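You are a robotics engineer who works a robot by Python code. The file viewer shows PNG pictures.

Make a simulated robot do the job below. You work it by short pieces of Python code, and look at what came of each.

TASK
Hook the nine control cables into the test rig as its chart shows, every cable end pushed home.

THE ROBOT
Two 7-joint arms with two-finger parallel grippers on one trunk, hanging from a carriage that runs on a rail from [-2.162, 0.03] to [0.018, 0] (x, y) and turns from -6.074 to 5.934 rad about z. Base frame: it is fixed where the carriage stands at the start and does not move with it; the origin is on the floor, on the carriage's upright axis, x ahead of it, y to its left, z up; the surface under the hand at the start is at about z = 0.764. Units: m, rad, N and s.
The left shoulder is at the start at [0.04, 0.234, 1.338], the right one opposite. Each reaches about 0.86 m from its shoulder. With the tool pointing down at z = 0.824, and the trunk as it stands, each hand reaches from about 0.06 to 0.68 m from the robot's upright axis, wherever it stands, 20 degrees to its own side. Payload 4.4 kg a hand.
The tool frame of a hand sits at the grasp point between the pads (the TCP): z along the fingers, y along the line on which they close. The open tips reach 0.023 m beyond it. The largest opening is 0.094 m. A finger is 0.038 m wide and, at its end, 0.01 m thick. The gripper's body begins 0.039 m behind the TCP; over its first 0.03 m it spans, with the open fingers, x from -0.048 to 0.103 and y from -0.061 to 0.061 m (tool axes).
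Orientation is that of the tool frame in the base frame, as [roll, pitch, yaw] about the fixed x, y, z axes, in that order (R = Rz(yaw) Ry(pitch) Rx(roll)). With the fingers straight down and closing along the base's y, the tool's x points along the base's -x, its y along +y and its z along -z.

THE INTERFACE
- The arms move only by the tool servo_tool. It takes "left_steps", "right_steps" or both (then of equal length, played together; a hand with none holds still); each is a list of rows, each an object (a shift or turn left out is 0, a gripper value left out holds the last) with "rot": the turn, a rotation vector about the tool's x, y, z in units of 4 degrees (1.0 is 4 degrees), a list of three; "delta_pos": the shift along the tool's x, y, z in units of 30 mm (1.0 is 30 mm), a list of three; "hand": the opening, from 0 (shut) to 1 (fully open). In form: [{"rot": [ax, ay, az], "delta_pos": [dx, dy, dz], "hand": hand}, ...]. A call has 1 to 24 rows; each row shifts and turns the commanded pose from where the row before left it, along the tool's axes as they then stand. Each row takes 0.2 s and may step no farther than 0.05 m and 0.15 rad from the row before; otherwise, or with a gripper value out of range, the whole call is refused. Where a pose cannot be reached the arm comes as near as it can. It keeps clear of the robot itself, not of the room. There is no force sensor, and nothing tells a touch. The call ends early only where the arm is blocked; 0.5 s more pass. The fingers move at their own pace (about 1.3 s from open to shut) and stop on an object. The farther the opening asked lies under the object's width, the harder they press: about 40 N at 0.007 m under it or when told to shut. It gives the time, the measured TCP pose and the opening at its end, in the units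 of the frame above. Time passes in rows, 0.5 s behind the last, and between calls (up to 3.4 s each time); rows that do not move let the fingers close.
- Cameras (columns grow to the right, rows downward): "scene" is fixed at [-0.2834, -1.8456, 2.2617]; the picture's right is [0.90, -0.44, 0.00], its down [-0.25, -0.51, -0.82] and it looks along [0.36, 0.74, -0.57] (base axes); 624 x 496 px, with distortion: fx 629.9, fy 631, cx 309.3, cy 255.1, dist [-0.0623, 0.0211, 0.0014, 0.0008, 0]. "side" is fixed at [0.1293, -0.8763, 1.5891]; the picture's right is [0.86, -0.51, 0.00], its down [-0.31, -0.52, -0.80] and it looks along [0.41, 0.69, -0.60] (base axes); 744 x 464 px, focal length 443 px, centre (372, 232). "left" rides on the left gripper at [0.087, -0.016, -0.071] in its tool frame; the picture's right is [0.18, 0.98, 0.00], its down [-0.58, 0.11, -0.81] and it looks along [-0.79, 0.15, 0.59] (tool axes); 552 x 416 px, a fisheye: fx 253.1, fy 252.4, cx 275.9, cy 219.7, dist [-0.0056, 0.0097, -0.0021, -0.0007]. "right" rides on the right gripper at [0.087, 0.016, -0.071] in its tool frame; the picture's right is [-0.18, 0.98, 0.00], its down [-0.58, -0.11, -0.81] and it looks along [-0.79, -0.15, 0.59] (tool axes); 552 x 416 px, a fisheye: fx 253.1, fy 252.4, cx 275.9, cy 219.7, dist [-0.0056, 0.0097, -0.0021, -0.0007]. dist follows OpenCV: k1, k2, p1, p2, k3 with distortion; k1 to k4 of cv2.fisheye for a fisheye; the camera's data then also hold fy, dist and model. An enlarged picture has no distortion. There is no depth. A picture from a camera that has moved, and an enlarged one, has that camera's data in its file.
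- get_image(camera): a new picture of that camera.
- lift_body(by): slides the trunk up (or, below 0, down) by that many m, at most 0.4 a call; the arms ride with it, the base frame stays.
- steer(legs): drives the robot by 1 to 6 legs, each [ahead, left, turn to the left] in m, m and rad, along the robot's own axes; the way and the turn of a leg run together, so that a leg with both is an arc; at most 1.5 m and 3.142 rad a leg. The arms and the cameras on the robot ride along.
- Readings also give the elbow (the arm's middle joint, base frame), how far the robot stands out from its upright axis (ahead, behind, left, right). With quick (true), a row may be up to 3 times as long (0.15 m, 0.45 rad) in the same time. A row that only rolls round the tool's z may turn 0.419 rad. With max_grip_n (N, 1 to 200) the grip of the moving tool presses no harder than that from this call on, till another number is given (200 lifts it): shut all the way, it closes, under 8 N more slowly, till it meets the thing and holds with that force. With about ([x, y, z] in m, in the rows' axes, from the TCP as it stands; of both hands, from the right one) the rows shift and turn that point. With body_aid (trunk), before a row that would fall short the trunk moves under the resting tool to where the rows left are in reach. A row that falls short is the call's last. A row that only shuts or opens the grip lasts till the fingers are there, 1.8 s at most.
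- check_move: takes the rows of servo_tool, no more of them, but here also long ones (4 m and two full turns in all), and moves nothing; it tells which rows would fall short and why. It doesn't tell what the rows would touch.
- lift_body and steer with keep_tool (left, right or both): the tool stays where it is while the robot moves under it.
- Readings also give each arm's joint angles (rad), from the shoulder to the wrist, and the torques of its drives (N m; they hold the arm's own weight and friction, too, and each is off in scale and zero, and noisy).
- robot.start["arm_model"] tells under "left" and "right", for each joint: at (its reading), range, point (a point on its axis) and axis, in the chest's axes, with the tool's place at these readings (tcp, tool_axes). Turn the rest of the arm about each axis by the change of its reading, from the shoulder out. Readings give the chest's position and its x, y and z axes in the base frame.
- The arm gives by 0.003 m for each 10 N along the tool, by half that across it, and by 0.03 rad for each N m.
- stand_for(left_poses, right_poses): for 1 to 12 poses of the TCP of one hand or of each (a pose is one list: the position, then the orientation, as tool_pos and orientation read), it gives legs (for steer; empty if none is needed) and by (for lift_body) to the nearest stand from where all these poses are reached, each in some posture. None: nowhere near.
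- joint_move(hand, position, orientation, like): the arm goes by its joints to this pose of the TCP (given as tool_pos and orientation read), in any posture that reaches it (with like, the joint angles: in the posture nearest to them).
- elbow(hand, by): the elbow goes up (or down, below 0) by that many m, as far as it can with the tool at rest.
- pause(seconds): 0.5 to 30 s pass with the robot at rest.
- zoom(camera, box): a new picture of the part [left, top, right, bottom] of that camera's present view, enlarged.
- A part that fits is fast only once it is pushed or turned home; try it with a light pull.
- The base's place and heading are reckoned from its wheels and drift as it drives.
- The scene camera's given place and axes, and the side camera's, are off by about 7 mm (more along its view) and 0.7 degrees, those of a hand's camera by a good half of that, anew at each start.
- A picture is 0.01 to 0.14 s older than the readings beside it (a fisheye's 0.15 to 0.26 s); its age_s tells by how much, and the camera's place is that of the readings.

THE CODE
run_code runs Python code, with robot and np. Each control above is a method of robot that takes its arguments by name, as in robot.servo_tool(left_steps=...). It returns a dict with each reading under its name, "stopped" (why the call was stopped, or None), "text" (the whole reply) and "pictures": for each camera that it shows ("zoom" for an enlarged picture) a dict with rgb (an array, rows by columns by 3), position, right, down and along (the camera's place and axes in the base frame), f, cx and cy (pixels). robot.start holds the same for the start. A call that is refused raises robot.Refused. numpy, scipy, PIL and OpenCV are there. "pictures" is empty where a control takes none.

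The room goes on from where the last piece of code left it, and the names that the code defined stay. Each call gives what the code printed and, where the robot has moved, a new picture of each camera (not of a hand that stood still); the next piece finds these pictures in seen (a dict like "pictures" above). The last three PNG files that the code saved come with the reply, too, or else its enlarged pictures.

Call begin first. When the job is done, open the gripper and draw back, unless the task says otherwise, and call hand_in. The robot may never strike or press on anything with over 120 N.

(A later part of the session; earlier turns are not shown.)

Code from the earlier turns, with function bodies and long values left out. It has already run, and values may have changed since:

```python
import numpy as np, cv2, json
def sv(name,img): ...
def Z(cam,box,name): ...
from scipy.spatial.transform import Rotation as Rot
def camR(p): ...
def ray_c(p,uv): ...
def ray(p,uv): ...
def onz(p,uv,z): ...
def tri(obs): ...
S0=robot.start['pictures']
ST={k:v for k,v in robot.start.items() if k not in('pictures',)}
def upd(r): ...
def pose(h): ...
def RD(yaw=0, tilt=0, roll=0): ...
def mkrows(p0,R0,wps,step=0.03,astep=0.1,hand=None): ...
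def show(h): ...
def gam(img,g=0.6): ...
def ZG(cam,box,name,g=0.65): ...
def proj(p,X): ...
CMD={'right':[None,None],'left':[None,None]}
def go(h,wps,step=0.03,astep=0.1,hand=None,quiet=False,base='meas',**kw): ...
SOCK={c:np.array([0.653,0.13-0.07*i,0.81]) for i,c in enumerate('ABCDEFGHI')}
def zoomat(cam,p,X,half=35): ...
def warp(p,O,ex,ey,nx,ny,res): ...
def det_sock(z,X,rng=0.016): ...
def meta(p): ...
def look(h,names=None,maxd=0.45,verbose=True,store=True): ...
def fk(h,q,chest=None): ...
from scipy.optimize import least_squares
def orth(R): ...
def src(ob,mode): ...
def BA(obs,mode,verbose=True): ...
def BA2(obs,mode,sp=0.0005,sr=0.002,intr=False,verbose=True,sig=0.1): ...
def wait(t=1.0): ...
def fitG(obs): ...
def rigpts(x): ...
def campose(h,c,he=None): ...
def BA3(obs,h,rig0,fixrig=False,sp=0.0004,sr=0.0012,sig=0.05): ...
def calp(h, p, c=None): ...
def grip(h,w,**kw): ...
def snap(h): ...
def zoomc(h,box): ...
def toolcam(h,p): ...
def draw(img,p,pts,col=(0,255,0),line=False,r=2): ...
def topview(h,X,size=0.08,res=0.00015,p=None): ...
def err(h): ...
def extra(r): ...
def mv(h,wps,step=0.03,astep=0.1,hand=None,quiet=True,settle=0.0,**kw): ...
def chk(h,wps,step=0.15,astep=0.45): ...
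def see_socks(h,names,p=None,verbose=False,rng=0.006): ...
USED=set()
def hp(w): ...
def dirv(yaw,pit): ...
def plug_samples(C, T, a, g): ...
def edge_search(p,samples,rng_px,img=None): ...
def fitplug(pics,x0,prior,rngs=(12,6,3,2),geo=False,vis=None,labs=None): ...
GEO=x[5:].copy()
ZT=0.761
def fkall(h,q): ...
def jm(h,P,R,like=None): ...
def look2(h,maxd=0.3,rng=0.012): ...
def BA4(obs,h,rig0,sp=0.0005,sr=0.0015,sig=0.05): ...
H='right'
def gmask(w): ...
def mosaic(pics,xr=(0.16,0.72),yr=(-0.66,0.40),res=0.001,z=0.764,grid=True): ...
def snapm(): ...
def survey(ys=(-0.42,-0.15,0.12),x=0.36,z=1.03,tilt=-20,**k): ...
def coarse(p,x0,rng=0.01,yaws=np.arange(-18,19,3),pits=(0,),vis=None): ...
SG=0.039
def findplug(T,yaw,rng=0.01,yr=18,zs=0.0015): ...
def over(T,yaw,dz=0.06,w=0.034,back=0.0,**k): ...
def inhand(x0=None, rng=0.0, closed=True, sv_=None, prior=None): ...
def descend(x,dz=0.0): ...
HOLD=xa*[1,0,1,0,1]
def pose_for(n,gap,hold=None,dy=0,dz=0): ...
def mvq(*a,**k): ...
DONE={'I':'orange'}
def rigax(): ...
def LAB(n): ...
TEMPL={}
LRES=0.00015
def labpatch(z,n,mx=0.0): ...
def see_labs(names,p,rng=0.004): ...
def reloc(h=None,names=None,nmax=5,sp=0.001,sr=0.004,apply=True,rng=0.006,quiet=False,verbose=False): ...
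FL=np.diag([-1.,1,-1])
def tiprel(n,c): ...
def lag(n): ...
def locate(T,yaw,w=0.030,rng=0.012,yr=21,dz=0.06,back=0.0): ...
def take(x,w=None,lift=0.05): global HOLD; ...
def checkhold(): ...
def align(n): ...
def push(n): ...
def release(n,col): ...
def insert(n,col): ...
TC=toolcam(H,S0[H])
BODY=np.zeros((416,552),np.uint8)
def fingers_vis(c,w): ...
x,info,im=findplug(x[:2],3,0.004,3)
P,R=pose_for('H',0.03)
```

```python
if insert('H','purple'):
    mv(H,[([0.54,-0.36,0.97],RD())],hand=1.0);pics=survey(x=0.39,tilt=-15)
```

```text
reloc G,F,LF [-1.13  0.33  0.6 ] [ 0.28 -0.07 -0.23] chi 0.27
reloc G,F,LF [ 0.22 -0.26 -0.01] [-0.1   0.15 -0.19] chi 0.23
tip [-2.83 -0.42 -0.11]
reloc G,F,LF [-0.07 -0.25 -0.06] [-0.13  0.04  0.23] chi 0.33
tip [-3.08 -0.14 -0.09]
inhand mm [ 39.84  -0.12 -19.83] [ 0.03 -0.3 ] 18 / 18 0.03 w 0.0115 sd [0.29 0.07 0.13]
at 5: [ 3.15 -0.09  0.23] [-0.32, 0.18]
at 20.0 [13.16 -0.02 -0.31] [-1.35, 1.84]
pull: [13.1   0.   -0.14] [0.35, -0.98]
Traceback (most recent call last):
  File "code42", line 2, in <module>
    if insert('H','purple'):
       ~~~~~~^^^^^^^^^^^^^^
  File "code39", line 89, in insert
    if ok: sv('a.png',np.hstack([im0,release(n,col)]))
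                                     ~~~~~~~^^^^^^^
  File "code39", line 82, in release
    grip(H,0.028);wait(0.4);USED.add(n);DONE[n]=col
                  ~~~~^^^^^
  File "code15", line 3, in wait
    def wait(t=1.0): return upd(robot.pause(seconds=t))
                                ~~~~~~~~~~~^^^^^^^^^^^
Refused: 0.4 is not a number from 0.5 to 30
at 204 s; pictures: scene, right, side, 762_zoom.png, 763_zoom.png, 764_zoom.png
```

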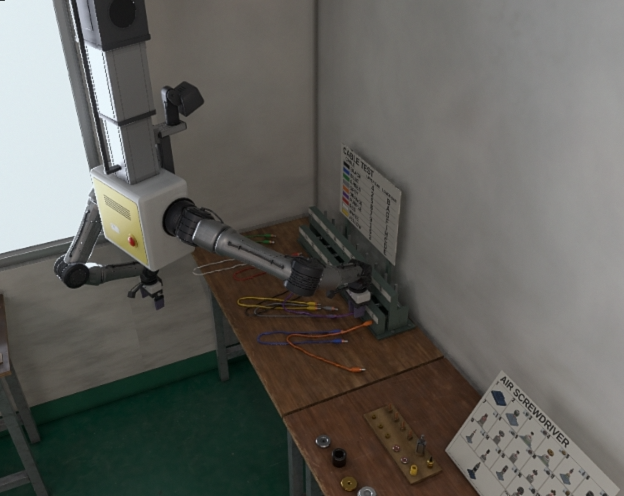

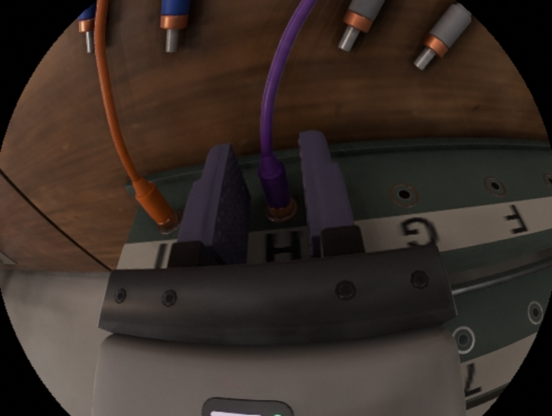

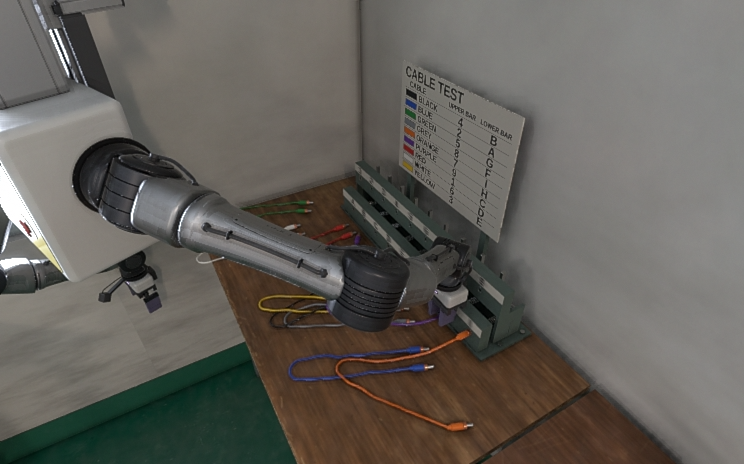

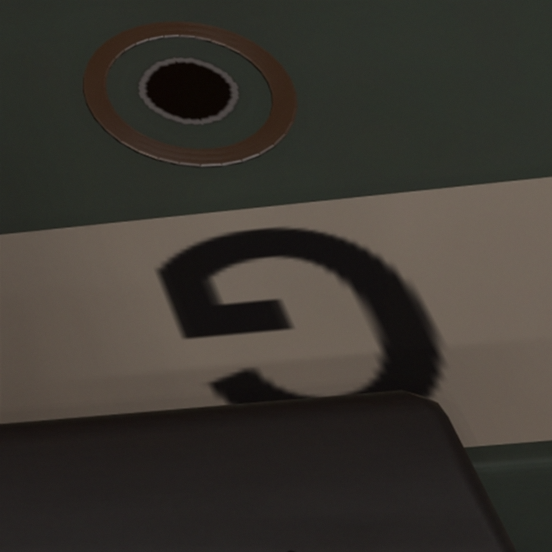

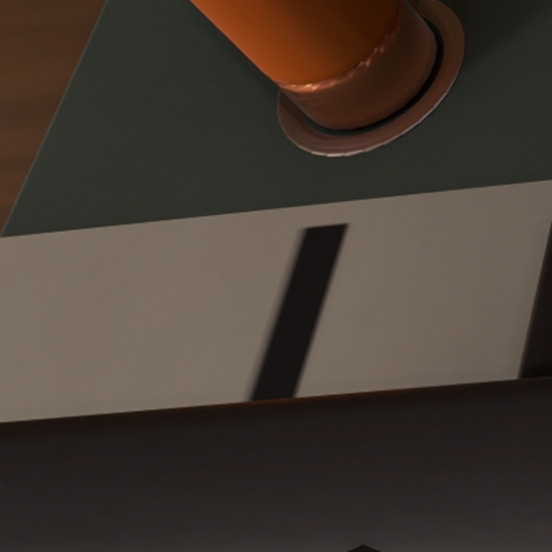

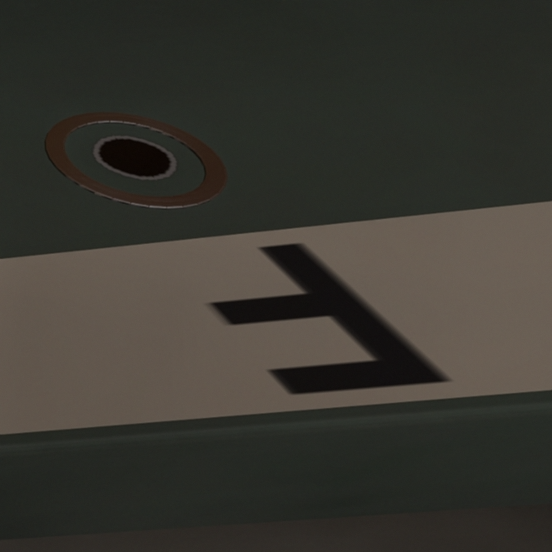

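```python
def wait(t=1.0): return upd(robot.pause(seconds=max(0.5,t)))
sv('a.png',release('H','purple'))
mv(H,[([0.54,-0.36,0.97],RD())],hand=1.0);pics=survey(x=0.39,tilt=-15)
```

```text
inhand mm [ 40.74   0.02 -19.53] [0.28 1.49] 74 / 74 0.07 w 0.0287 sd [0.12 0.02 0.08]
right at [ 0.54 -0.36  0.97] err [ 0.3  2.6 -1.1] [-0.03 -0.29  0.09] w 0.094
at 214 s; pictures: scene, right, side, a.png, m.png
```

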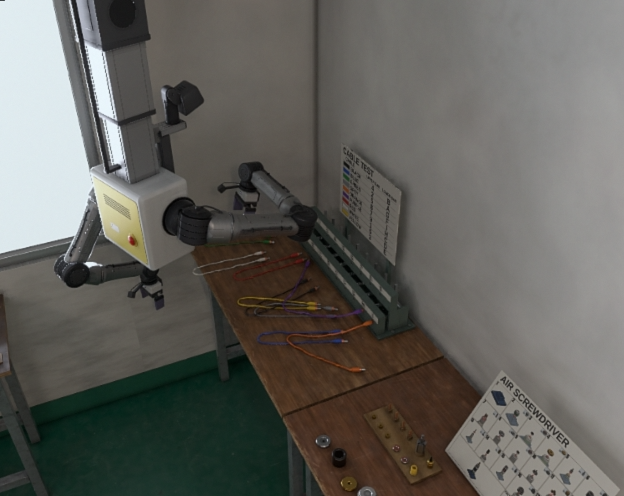

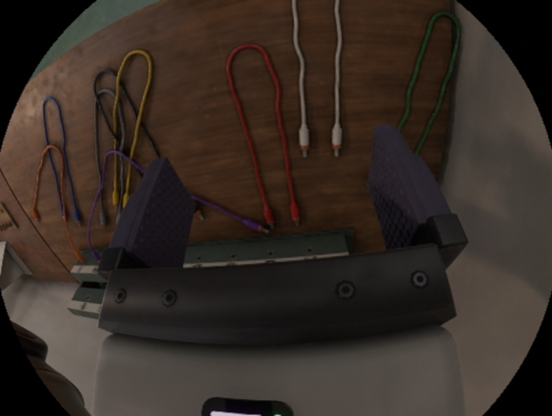

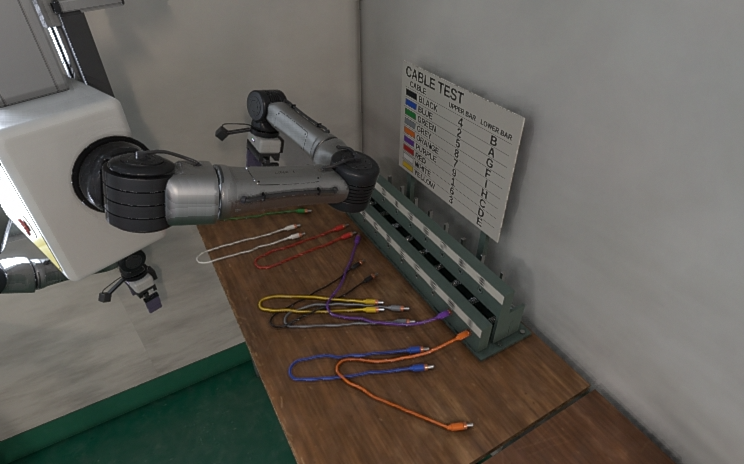

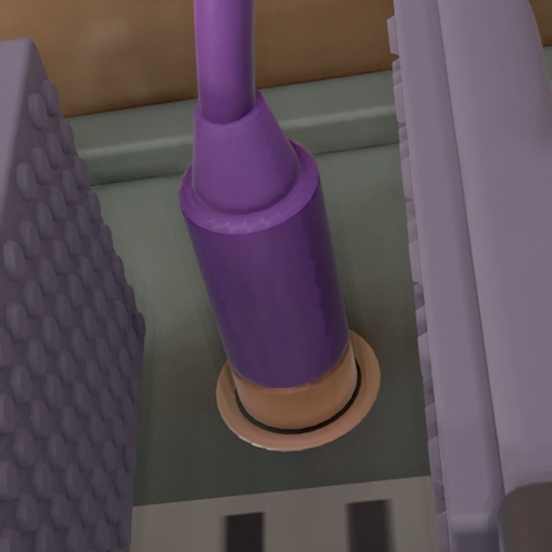

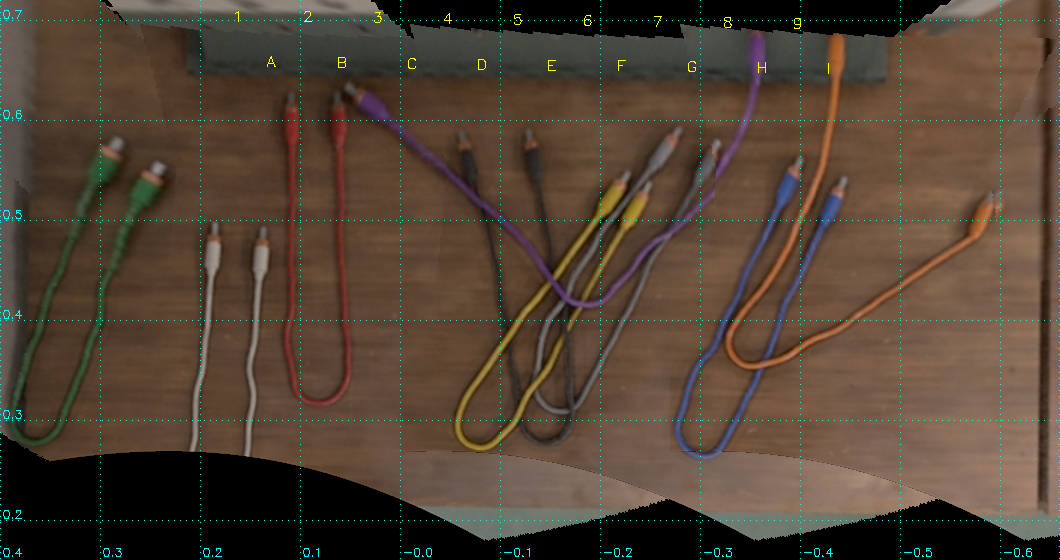

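```python
def localmap(c,half=0.08,z=0.766,res=0.0003,p=None,marks=()):
    p=p or snap(H);X=np.r_[c[:2],z];d=np.linalg.norm(X-p['position'])
    zz=calp(H,zoomat(H,p,X,half=int(min(200,half*1.1/d*253))));n=int(2*half/res)
    w=gam(warp(zz,X,[0,-1,0],[-1,0,0],n,n,res),0.7).copy()
    for y in np.arange(np.ceil((X[1]-half)/0.02)*0.02,X[1]+half,0.02):
        u=min(n-1,int((X[1]+half-y)/res));w[::8,u]=(0,255,255);cv2.putText(w,'%.2f'%y,(u+2,n-4),0,0.35,(0,255,255),1)
    for x in np.arange(np.ceil((X[0]-half)/0.02)*0.02,X[0]+half,0.02):
        v=min(n-1,int((X[0]+half-x)/res));w[v,::8]=(0,255,255);cv2.putText(w,'%.2f'%x,(2,v-2),0,0.35,(0,255,255),1)
    for (q,yaw,wd) in marks:
        a=dirv(np.radians(yaw),0)[:2];l=np.array([-a[1],a[0]])
        for s_ in(1,-1):
            pts=np.array([np.array(q[:2])+a*u+l*s_*v for u,v in((-.019,wd/2),(.019,wd/2),(.019,wd/2+.01),(-.019,wd/2+.01))])
            cv2.polylines(w,[np.c_[(X[1]+half-pts[:,1])/res,(X[0]+half-pts[:,0])/res].astype(np.int32)],True,(0,255,0),1)
    return w
def viewat(c,yaw=0,z=0.92,ahead=0.0,**k):
    a=dirv(np.radians(yaw),0)
    mv(H,[(np.r_[c[:2],z]+a*ahead,RD(yaw))],step=0.04,settle=0.6,**k)
viewat([0.57,-0.02],20,z=0.92,hand=1.0)
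sv('a.png',localmap([0.565,-0.02],0.09,marks=[([0.56,-0.035],50,0.018)]))
```

```text
at 216 s; pictures: scene, right, side, a.png
```

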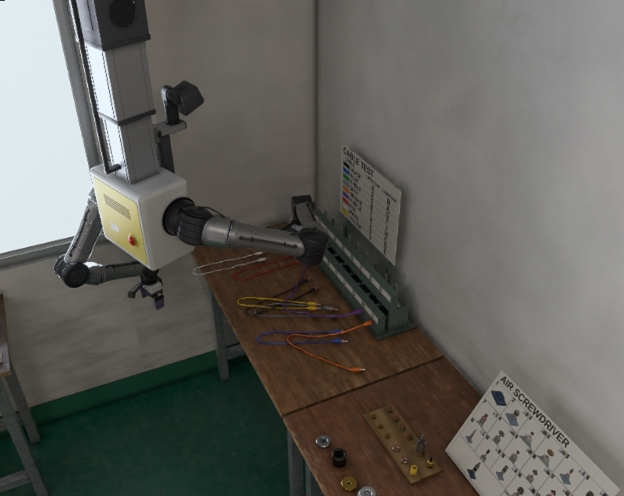

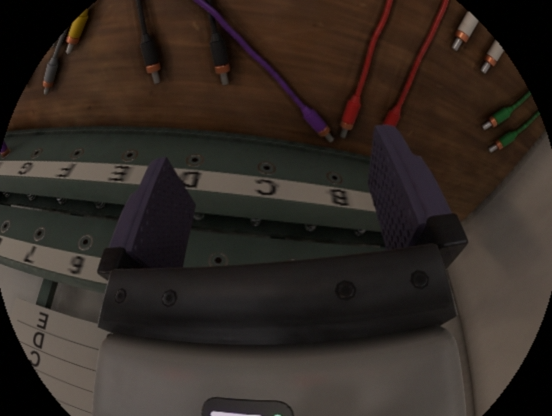

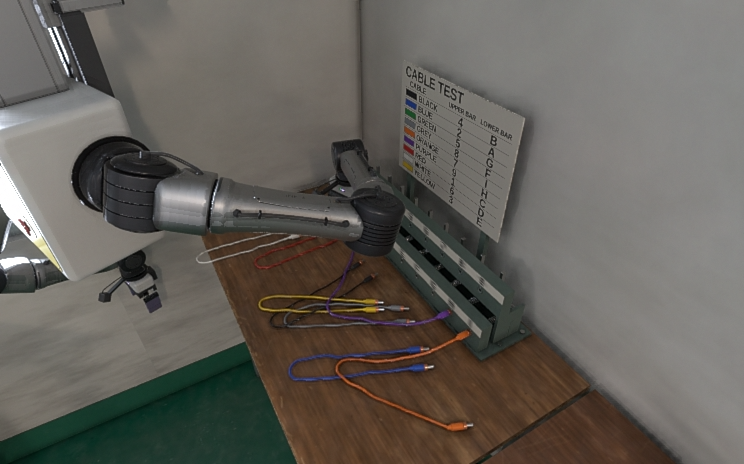

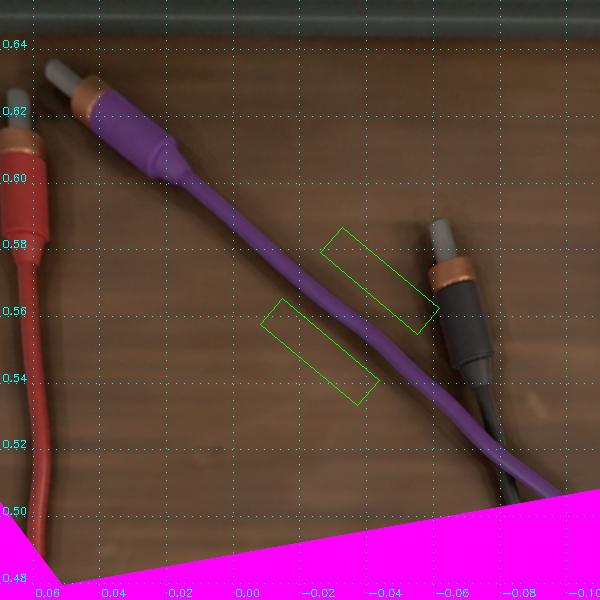

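```python
ZC=ZT+0.0015+0.023
def grabcable(c,yaw,w=0.016,zc=None):
    zc=zc or ZC
    mv(H,[(np.r_[c[:2],zc+0.06],RD(yaw))],hand=w/0.094,settle=0.8,step=0.035)
    ok=mv(H,[(np.r_[c[:2],zc],RD(yaw))],step=0.012,settle=0.5)
    im=gam(zoomc(H,[205,110,325,250])['rgb'])
    grip(H,0);wait(0.5);print('w',ST[H+'_grip_width'],err(H))
    sv('a.png',np.hstack([im,gam(zoomc(H,[205,110,325,250])['rgb'])]));return 0.001<ST[H+'_grip_width']<0.007
if grabcable([0.565,-0.028],50):
    mv(H,[([0.555,-0.033,ZC+0.015],RD(50)),([0.50,-0.025,ZC+0.03],RD(25)),([0.46,-0.01,ZC+0.01],RD(10)),([0.46,-0.01,ZC+0.002],RD(10))],step=0.015,settle=0.5)
    grip(H,0.018);wait(0.5);mv(H,[([0.46,-0.01,0.88],RD(10))],step=0.02)
    viewat([0.50,0.0],10,z=0.92,hand=1.0);sv('b.png',localmap([0.54,0.0],0.09))
```

```text
w 0.0038 (array([0.8, 1.6, 0.7]), array([-0.15,  0.08, -0.35]))
at 231 s; pictures: scene, right, side, a.png, b.png
```

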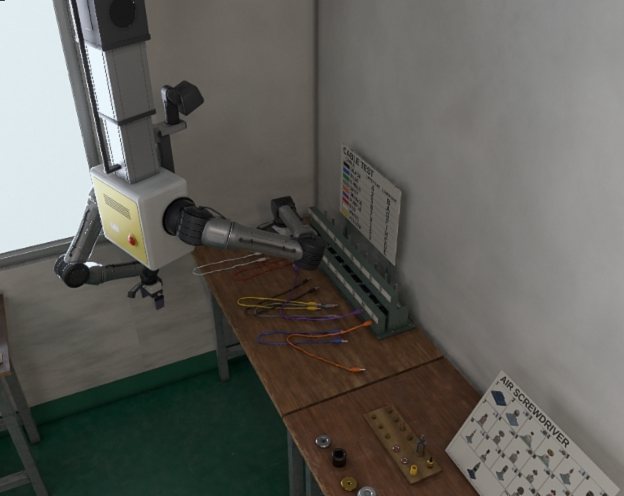

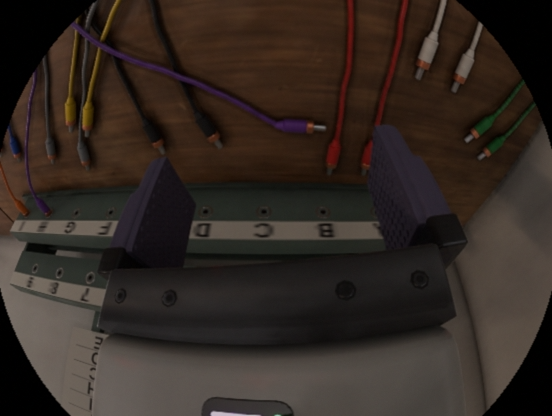

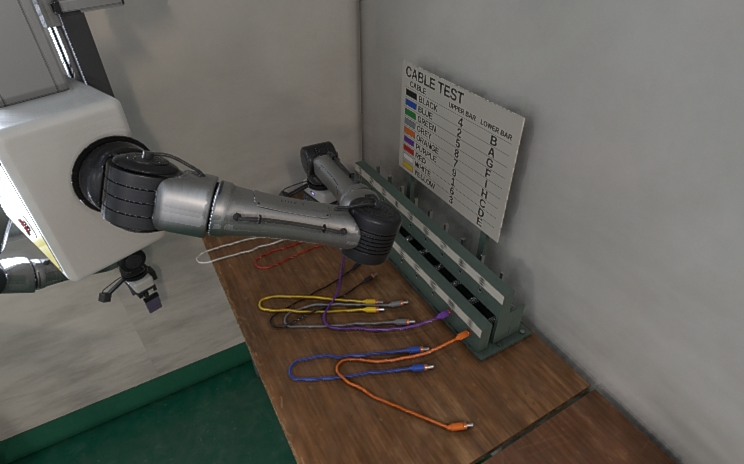

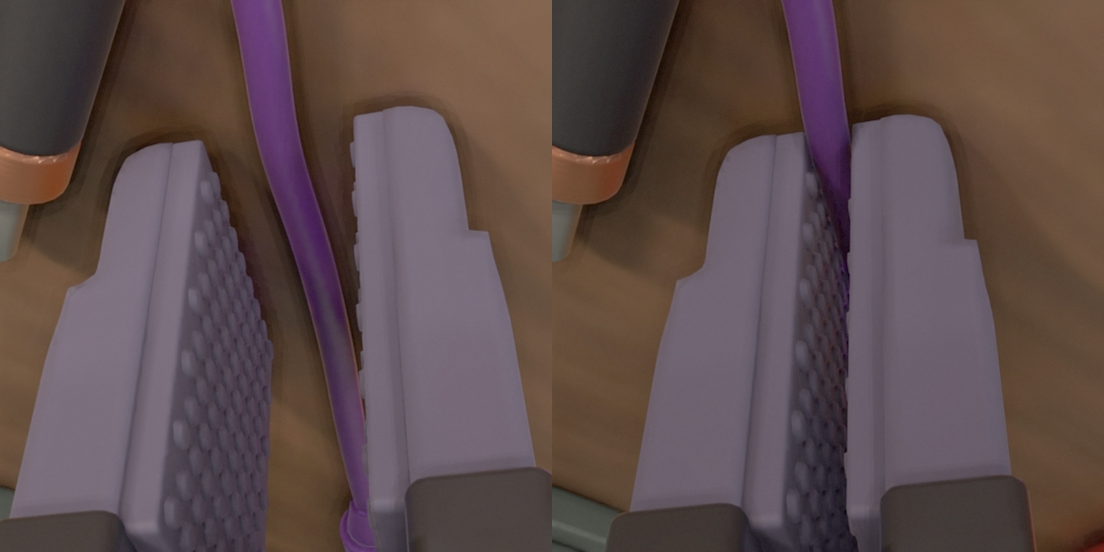

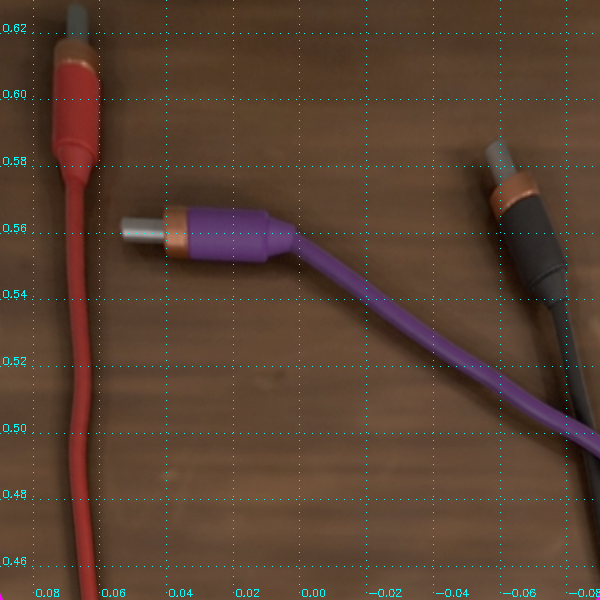

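```python
x=locate([0.561,0.053],88)
print(take(x))
```

```text
reloc D,C,B,LC,LB [ 1.01  0.59 -0.58] [ 0.    0.06 -0.11] chi 0.21
plug [0.5607 0.0529 0.7669] [87.   0.3] score 0.0109 88 / 88 0.03
inhand mm [ 39.01  -1.25 -19.5 ] [0.01 0.47] 88 / 88 0.03 w 0.03 sd [0.11 0.02 0.07]
inhand mm [ 39.39  -0.05 -19.79] [0.11 0.02] 18 / 18 0.12 w 0.0115 sd [0.3  0.08 0.15]
True
at 240 s; pictures: scene, right, side, a.png
```

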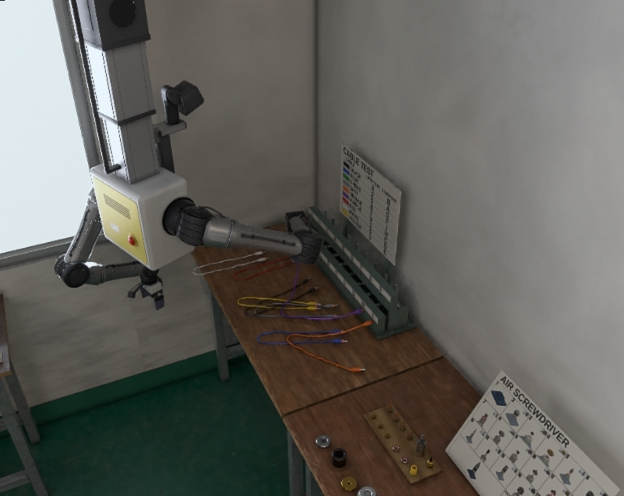

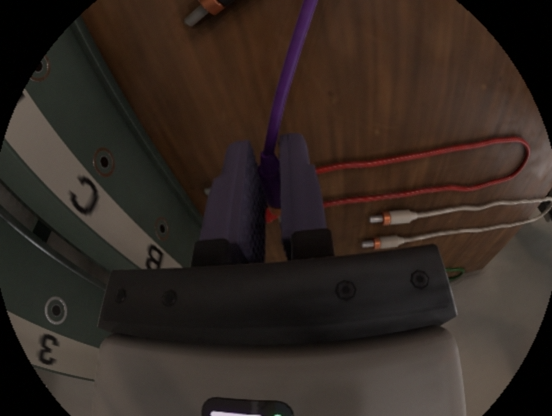

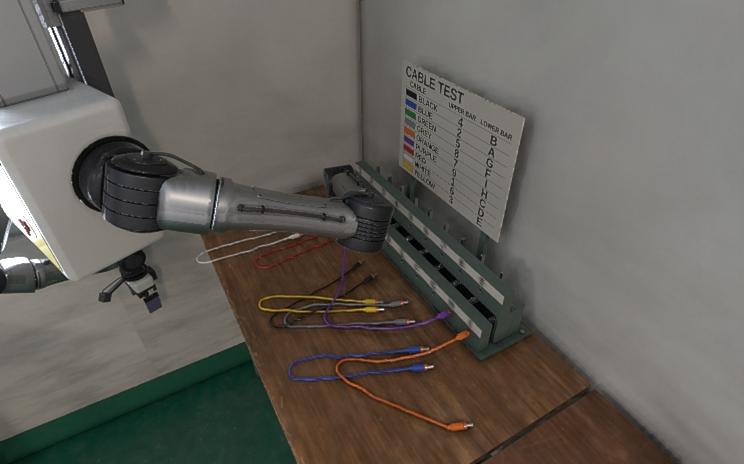

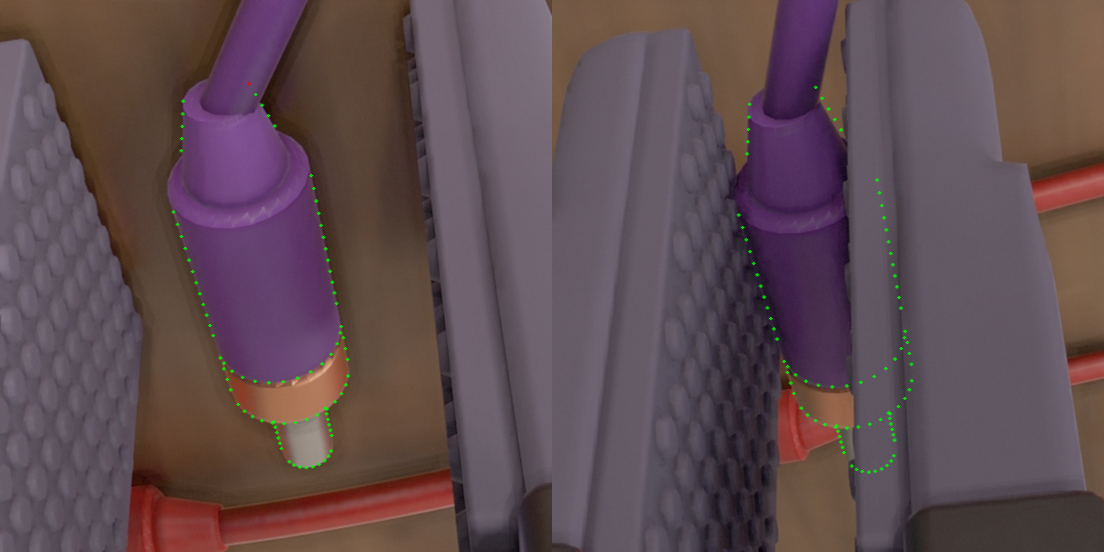

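```python
P,R=pose_for('9',0.03)
wps=[([0.55,-0.03,0.96],RD(55)),([0.52,-0.22,1.14],RD(10,10)),([0.52,-0.46,1.14],RD(-10,10)),([0.55,-0.44,0.98],RD(-5)),(P+[0,0,0.02],R)]
print(chk(H,wps))
mv(H,wps,step=0.025,settle=1.0)
```

```text
every row is in reach
at 250 s; pictures: scene, right, side
```

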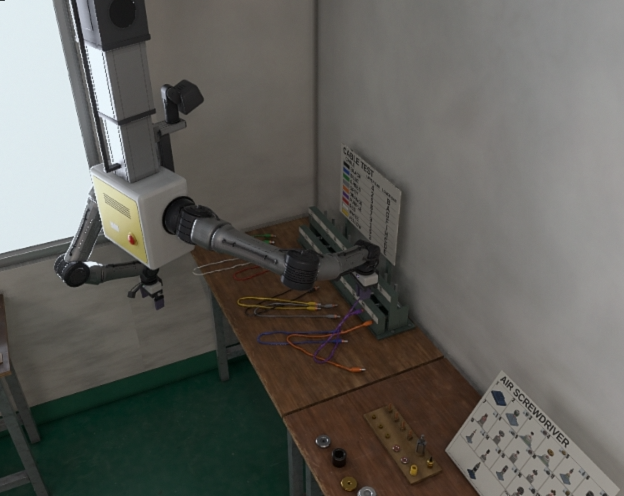

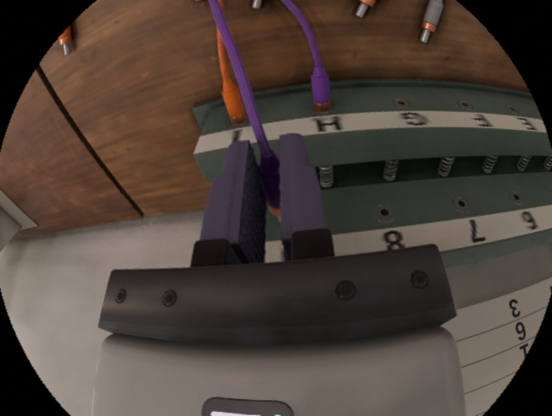

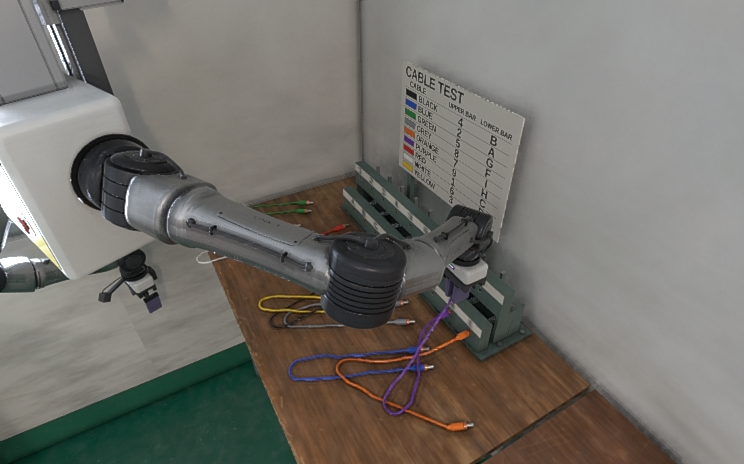

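```python
if insert('9','purple'):
    mv(H,[([0.56,-0.39,1.01],RD())],hand=1.0);pics=survey(x=0.39,tilt=-15)
```

```text
reloc 8,7,G,F [-0.26 -0.77  0.26] [ 0.25 -0.1  -0.13] chi 0.22
reloc 8,7,G,F [-0.33  0.2  -0.02] [-0.16  0.14 -0.08] chi 0.3
tip [-3.38  0.09 -0.11]
inhand mm [ 39.52  -0.08 -19.96] [ 0.07 -0.1 ] 18 / 18 0.2 w 0.0115 sd [0.3  0.08 0.14]
at 5: [3.65 0.01 0.07] [-0.19, 0.31]
at 20.0 [13.07  0.   -0.1 ] [-1.21, 2.33]
pull: [13.12  0.03 -0.01] [0.23, -0.65]
inhand mm [ 39.63  -0.48 -18.53] [0.97 5.47] 77 / 77 0.26 w 0.0286 sd [0.13 0.03 0.09]
HOME 9
at 272 s; pictures: scene, right, side, a.png, m.png
```

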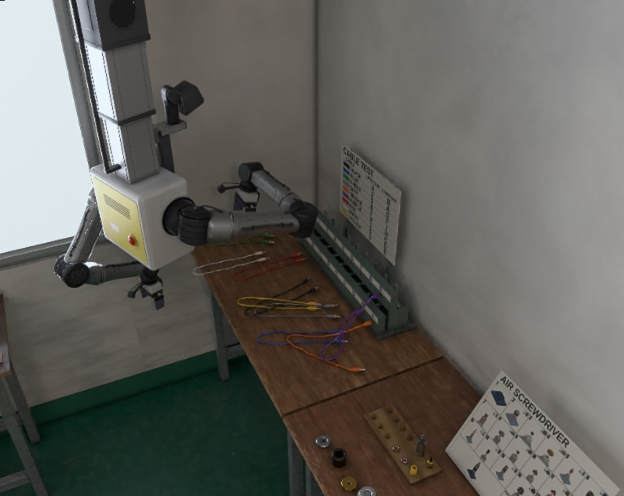

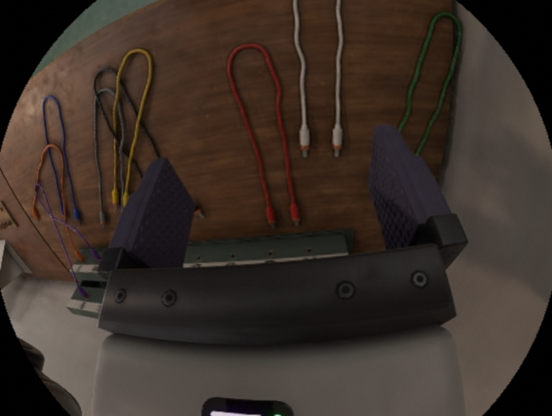

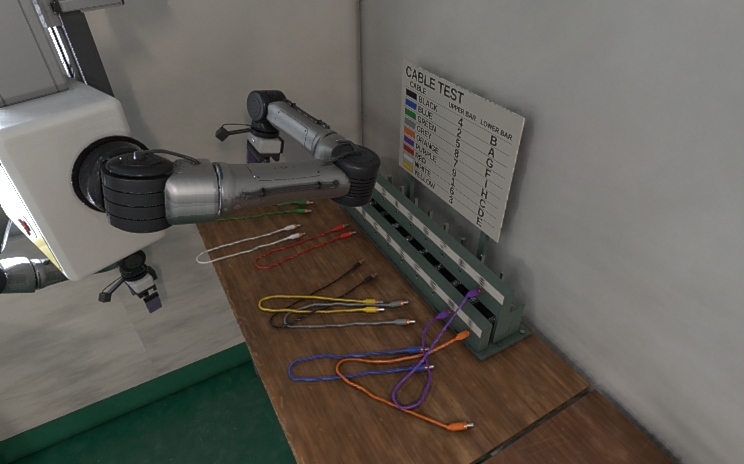

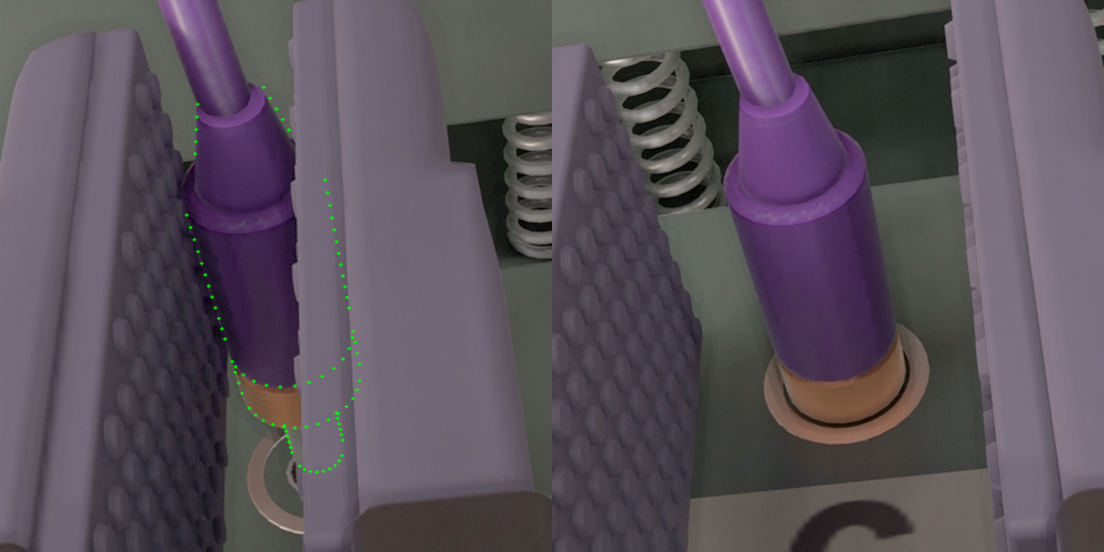

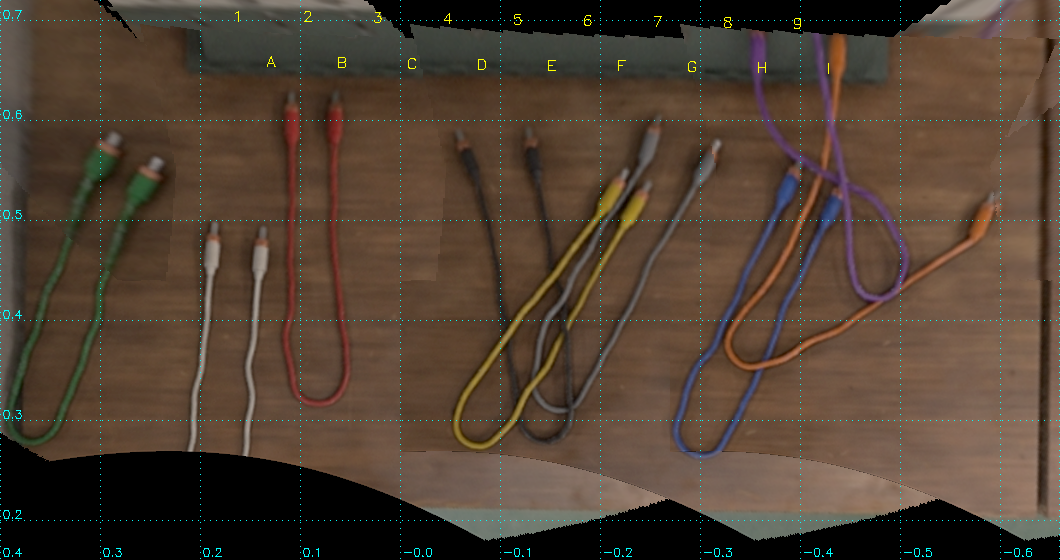

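```python
mv(H,[([0.37,-0.15,0.95],RD(0,-15))],step=0.04,settle=0.8)
sv('a.png',localmap([0.36,-0.15],0.11,res=0.0003,z=0.765))
```

```text
at 274 s; pictures: scene, right, side, a.png
```

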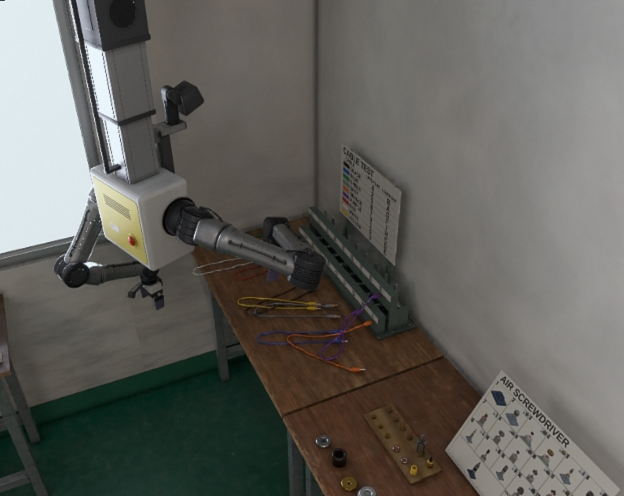

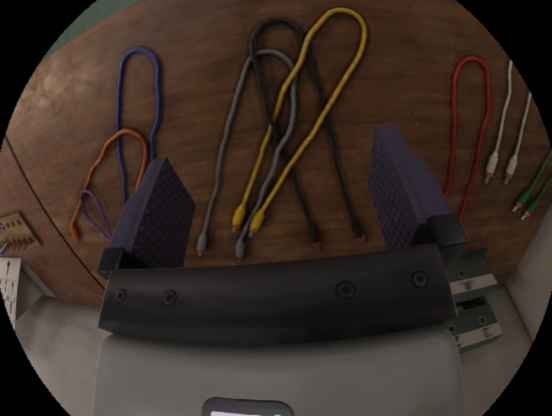

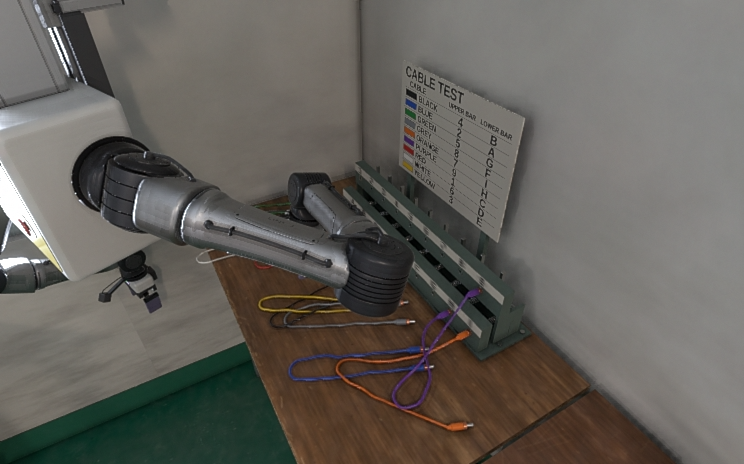

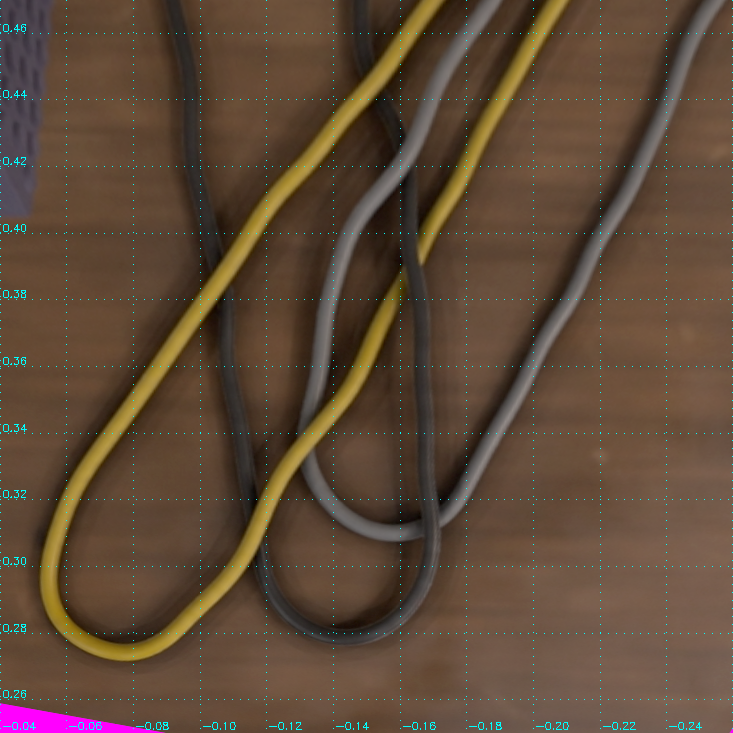

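```python
wps=[([0.281,-0.145,0.86],RD(90)),([0.281,-0.145,ZC],RD(90)),([0.235,-0.145,0.795],RD(90)),([0.25,-0.135,0.90],RD(90)),([0.42,-0.11,1.14],RD(90))]
print(chk(H,wps))
```

```text
right hand would fall short: row 3, 4, 7, 8, 9 (row 3: joint 4 at its end (1 is at the shoulder); short by 0.016 m and 0.209 rad; another posture of the arm reaches the last pose; with body_aid the robot looks for a place from which the rows are in reach)
at 274 s; pictures: scene, side
```

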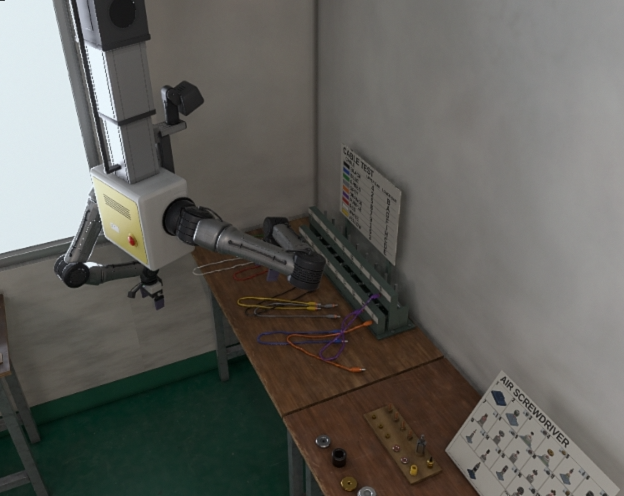

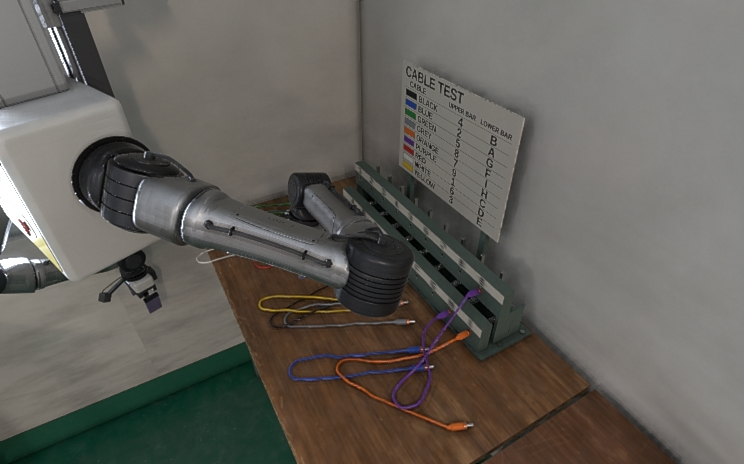

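```python
def trunk(by):
    r=upd(robot.lift_body(by=by));extra(r);wait(0.6)
    P,R=pose(H);print('chest',ST['chest position'],'d',P-CMD[H][0]);CMD[H]=[P,CMD[H][1]]
trunk(0.15)
wps=[([0.36,-0.145,0.92],RD(45)),([0.281,-0.145,0.845],RD(90)),([0.281,-0.145,ZC],RD(90)),([0.235,-0.145,0.795],RD(90)),([0.26,-0.135,0.88],RD(90)),([0.44,-0.11,1.14],RD(90)),([0.54,0,1.12],RD(90)),([0.28,0,0.79],RD(90))]
print(chk(H,wps))
```

```text
chest [0.0011, -0.0003, 1.3722] d [-0.0016 -0.0017  0.1473]
every row is in reach
at 277 s; pictures: scene, right, left, side
```

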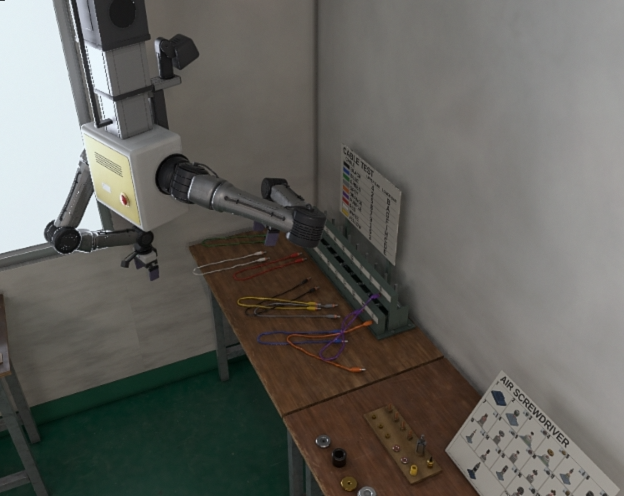

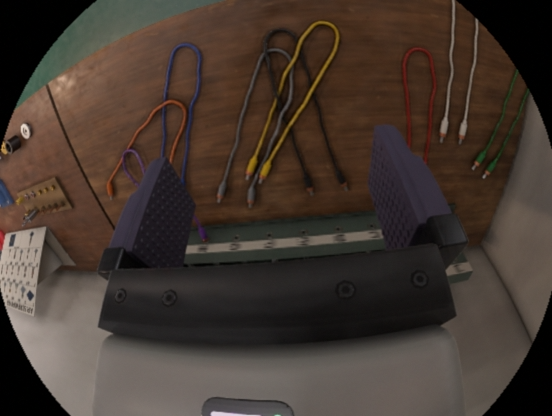

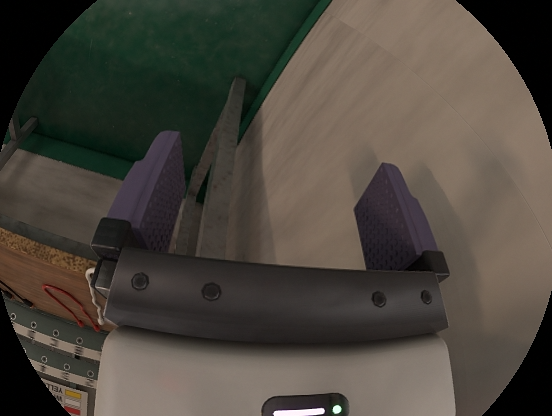

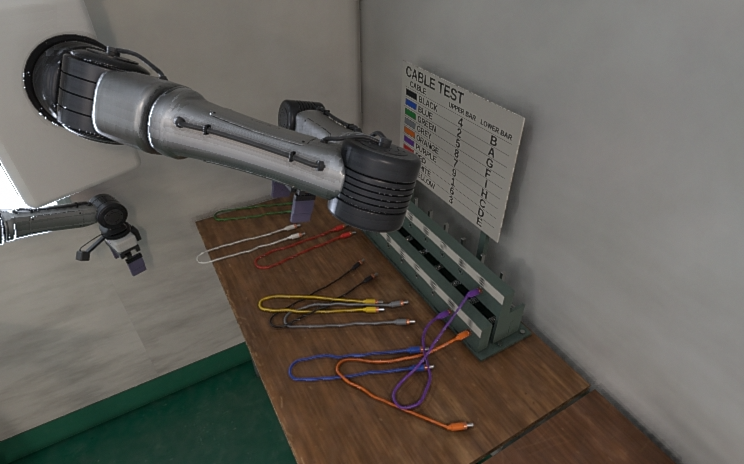

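```python
mv(H,[([0.50,-0.15,0.93],RD(0,0))],step=0.04,settle=0.6,hand=0.018/0.094);reloc(sp=0.002)
mv(H,[([0.36,-0.145,0.90],RD(45)),([0.281,-0.145,0.845],RD(90))],settle=0.8,quiet=False)
sv('a.png',localmap([0.285,-0.145],0.05,res=0.0002,z=0.7635,marks=[([0.281,-0.145],90,0.018)]))
```

```text
reloc D,C,LD,LC,LG [ 0.56 -0.12  1.5 ] [-0.01 -0.04  0.31] chi 0.32
right at [ 0.281 -0.145  0.845] err [ 0.4  0.1 -2. ] [ 0.06 -0.38 -0.18] w 0.0178
at 284 s; pictures: scene, right, side, a.png
```

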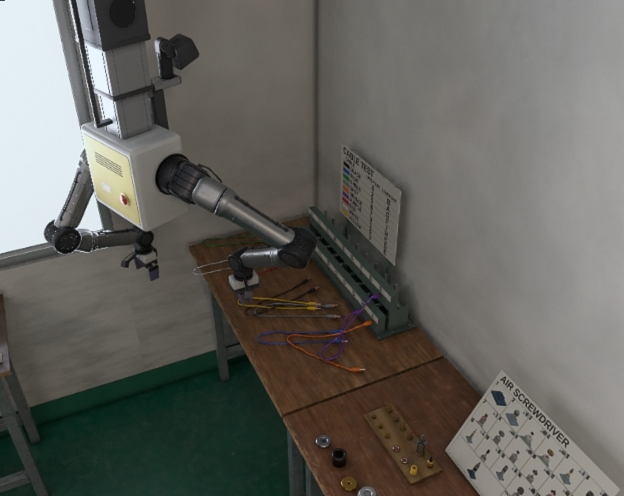

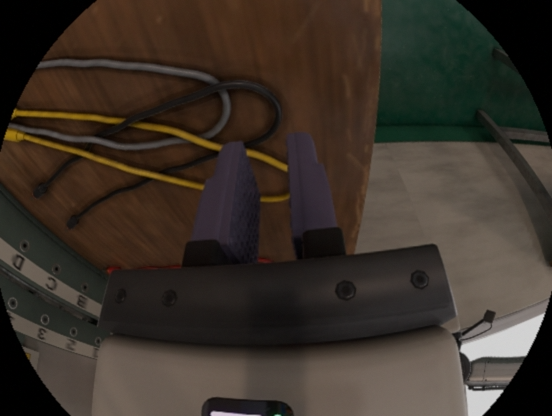

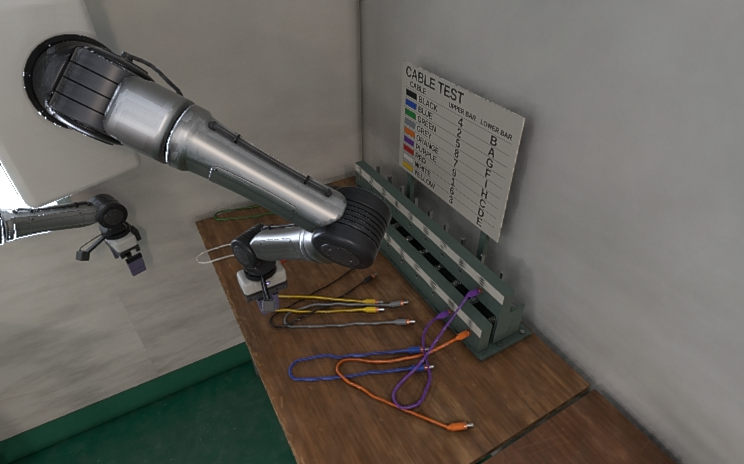

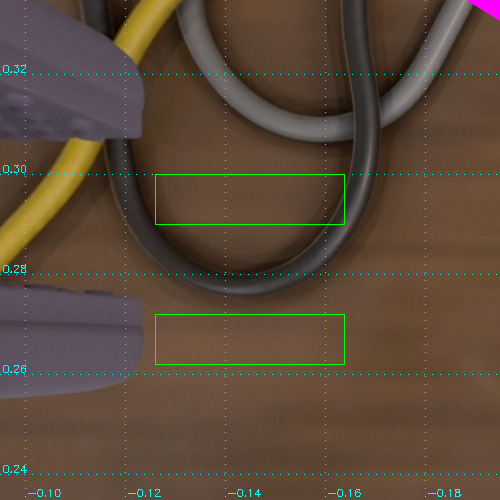

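```python
if grabcable([0.282,-0.1425],90,w=0.019,zc=ZC+0.0007):
    mv(H,[([0.235,-0.145,0.795],RD(90)),([0.245,-0.14,0.88],RD(90)),([0.29,-0.135,0.97],RD(90))],step=0.015,settle=0.6,quiet=False)
```

```text
w 0.0039 (array([2.2, 0.4, 1.3]), array([-0.17, -0.38, -0.18]))
right at [ 0.29  -0.135  0.97 ] err [ 0.7  1.  -1. ] [-0.29 -0.38 -0.07] w 0.0038
at 293 s; pictures: scene, right, side, a.png
```

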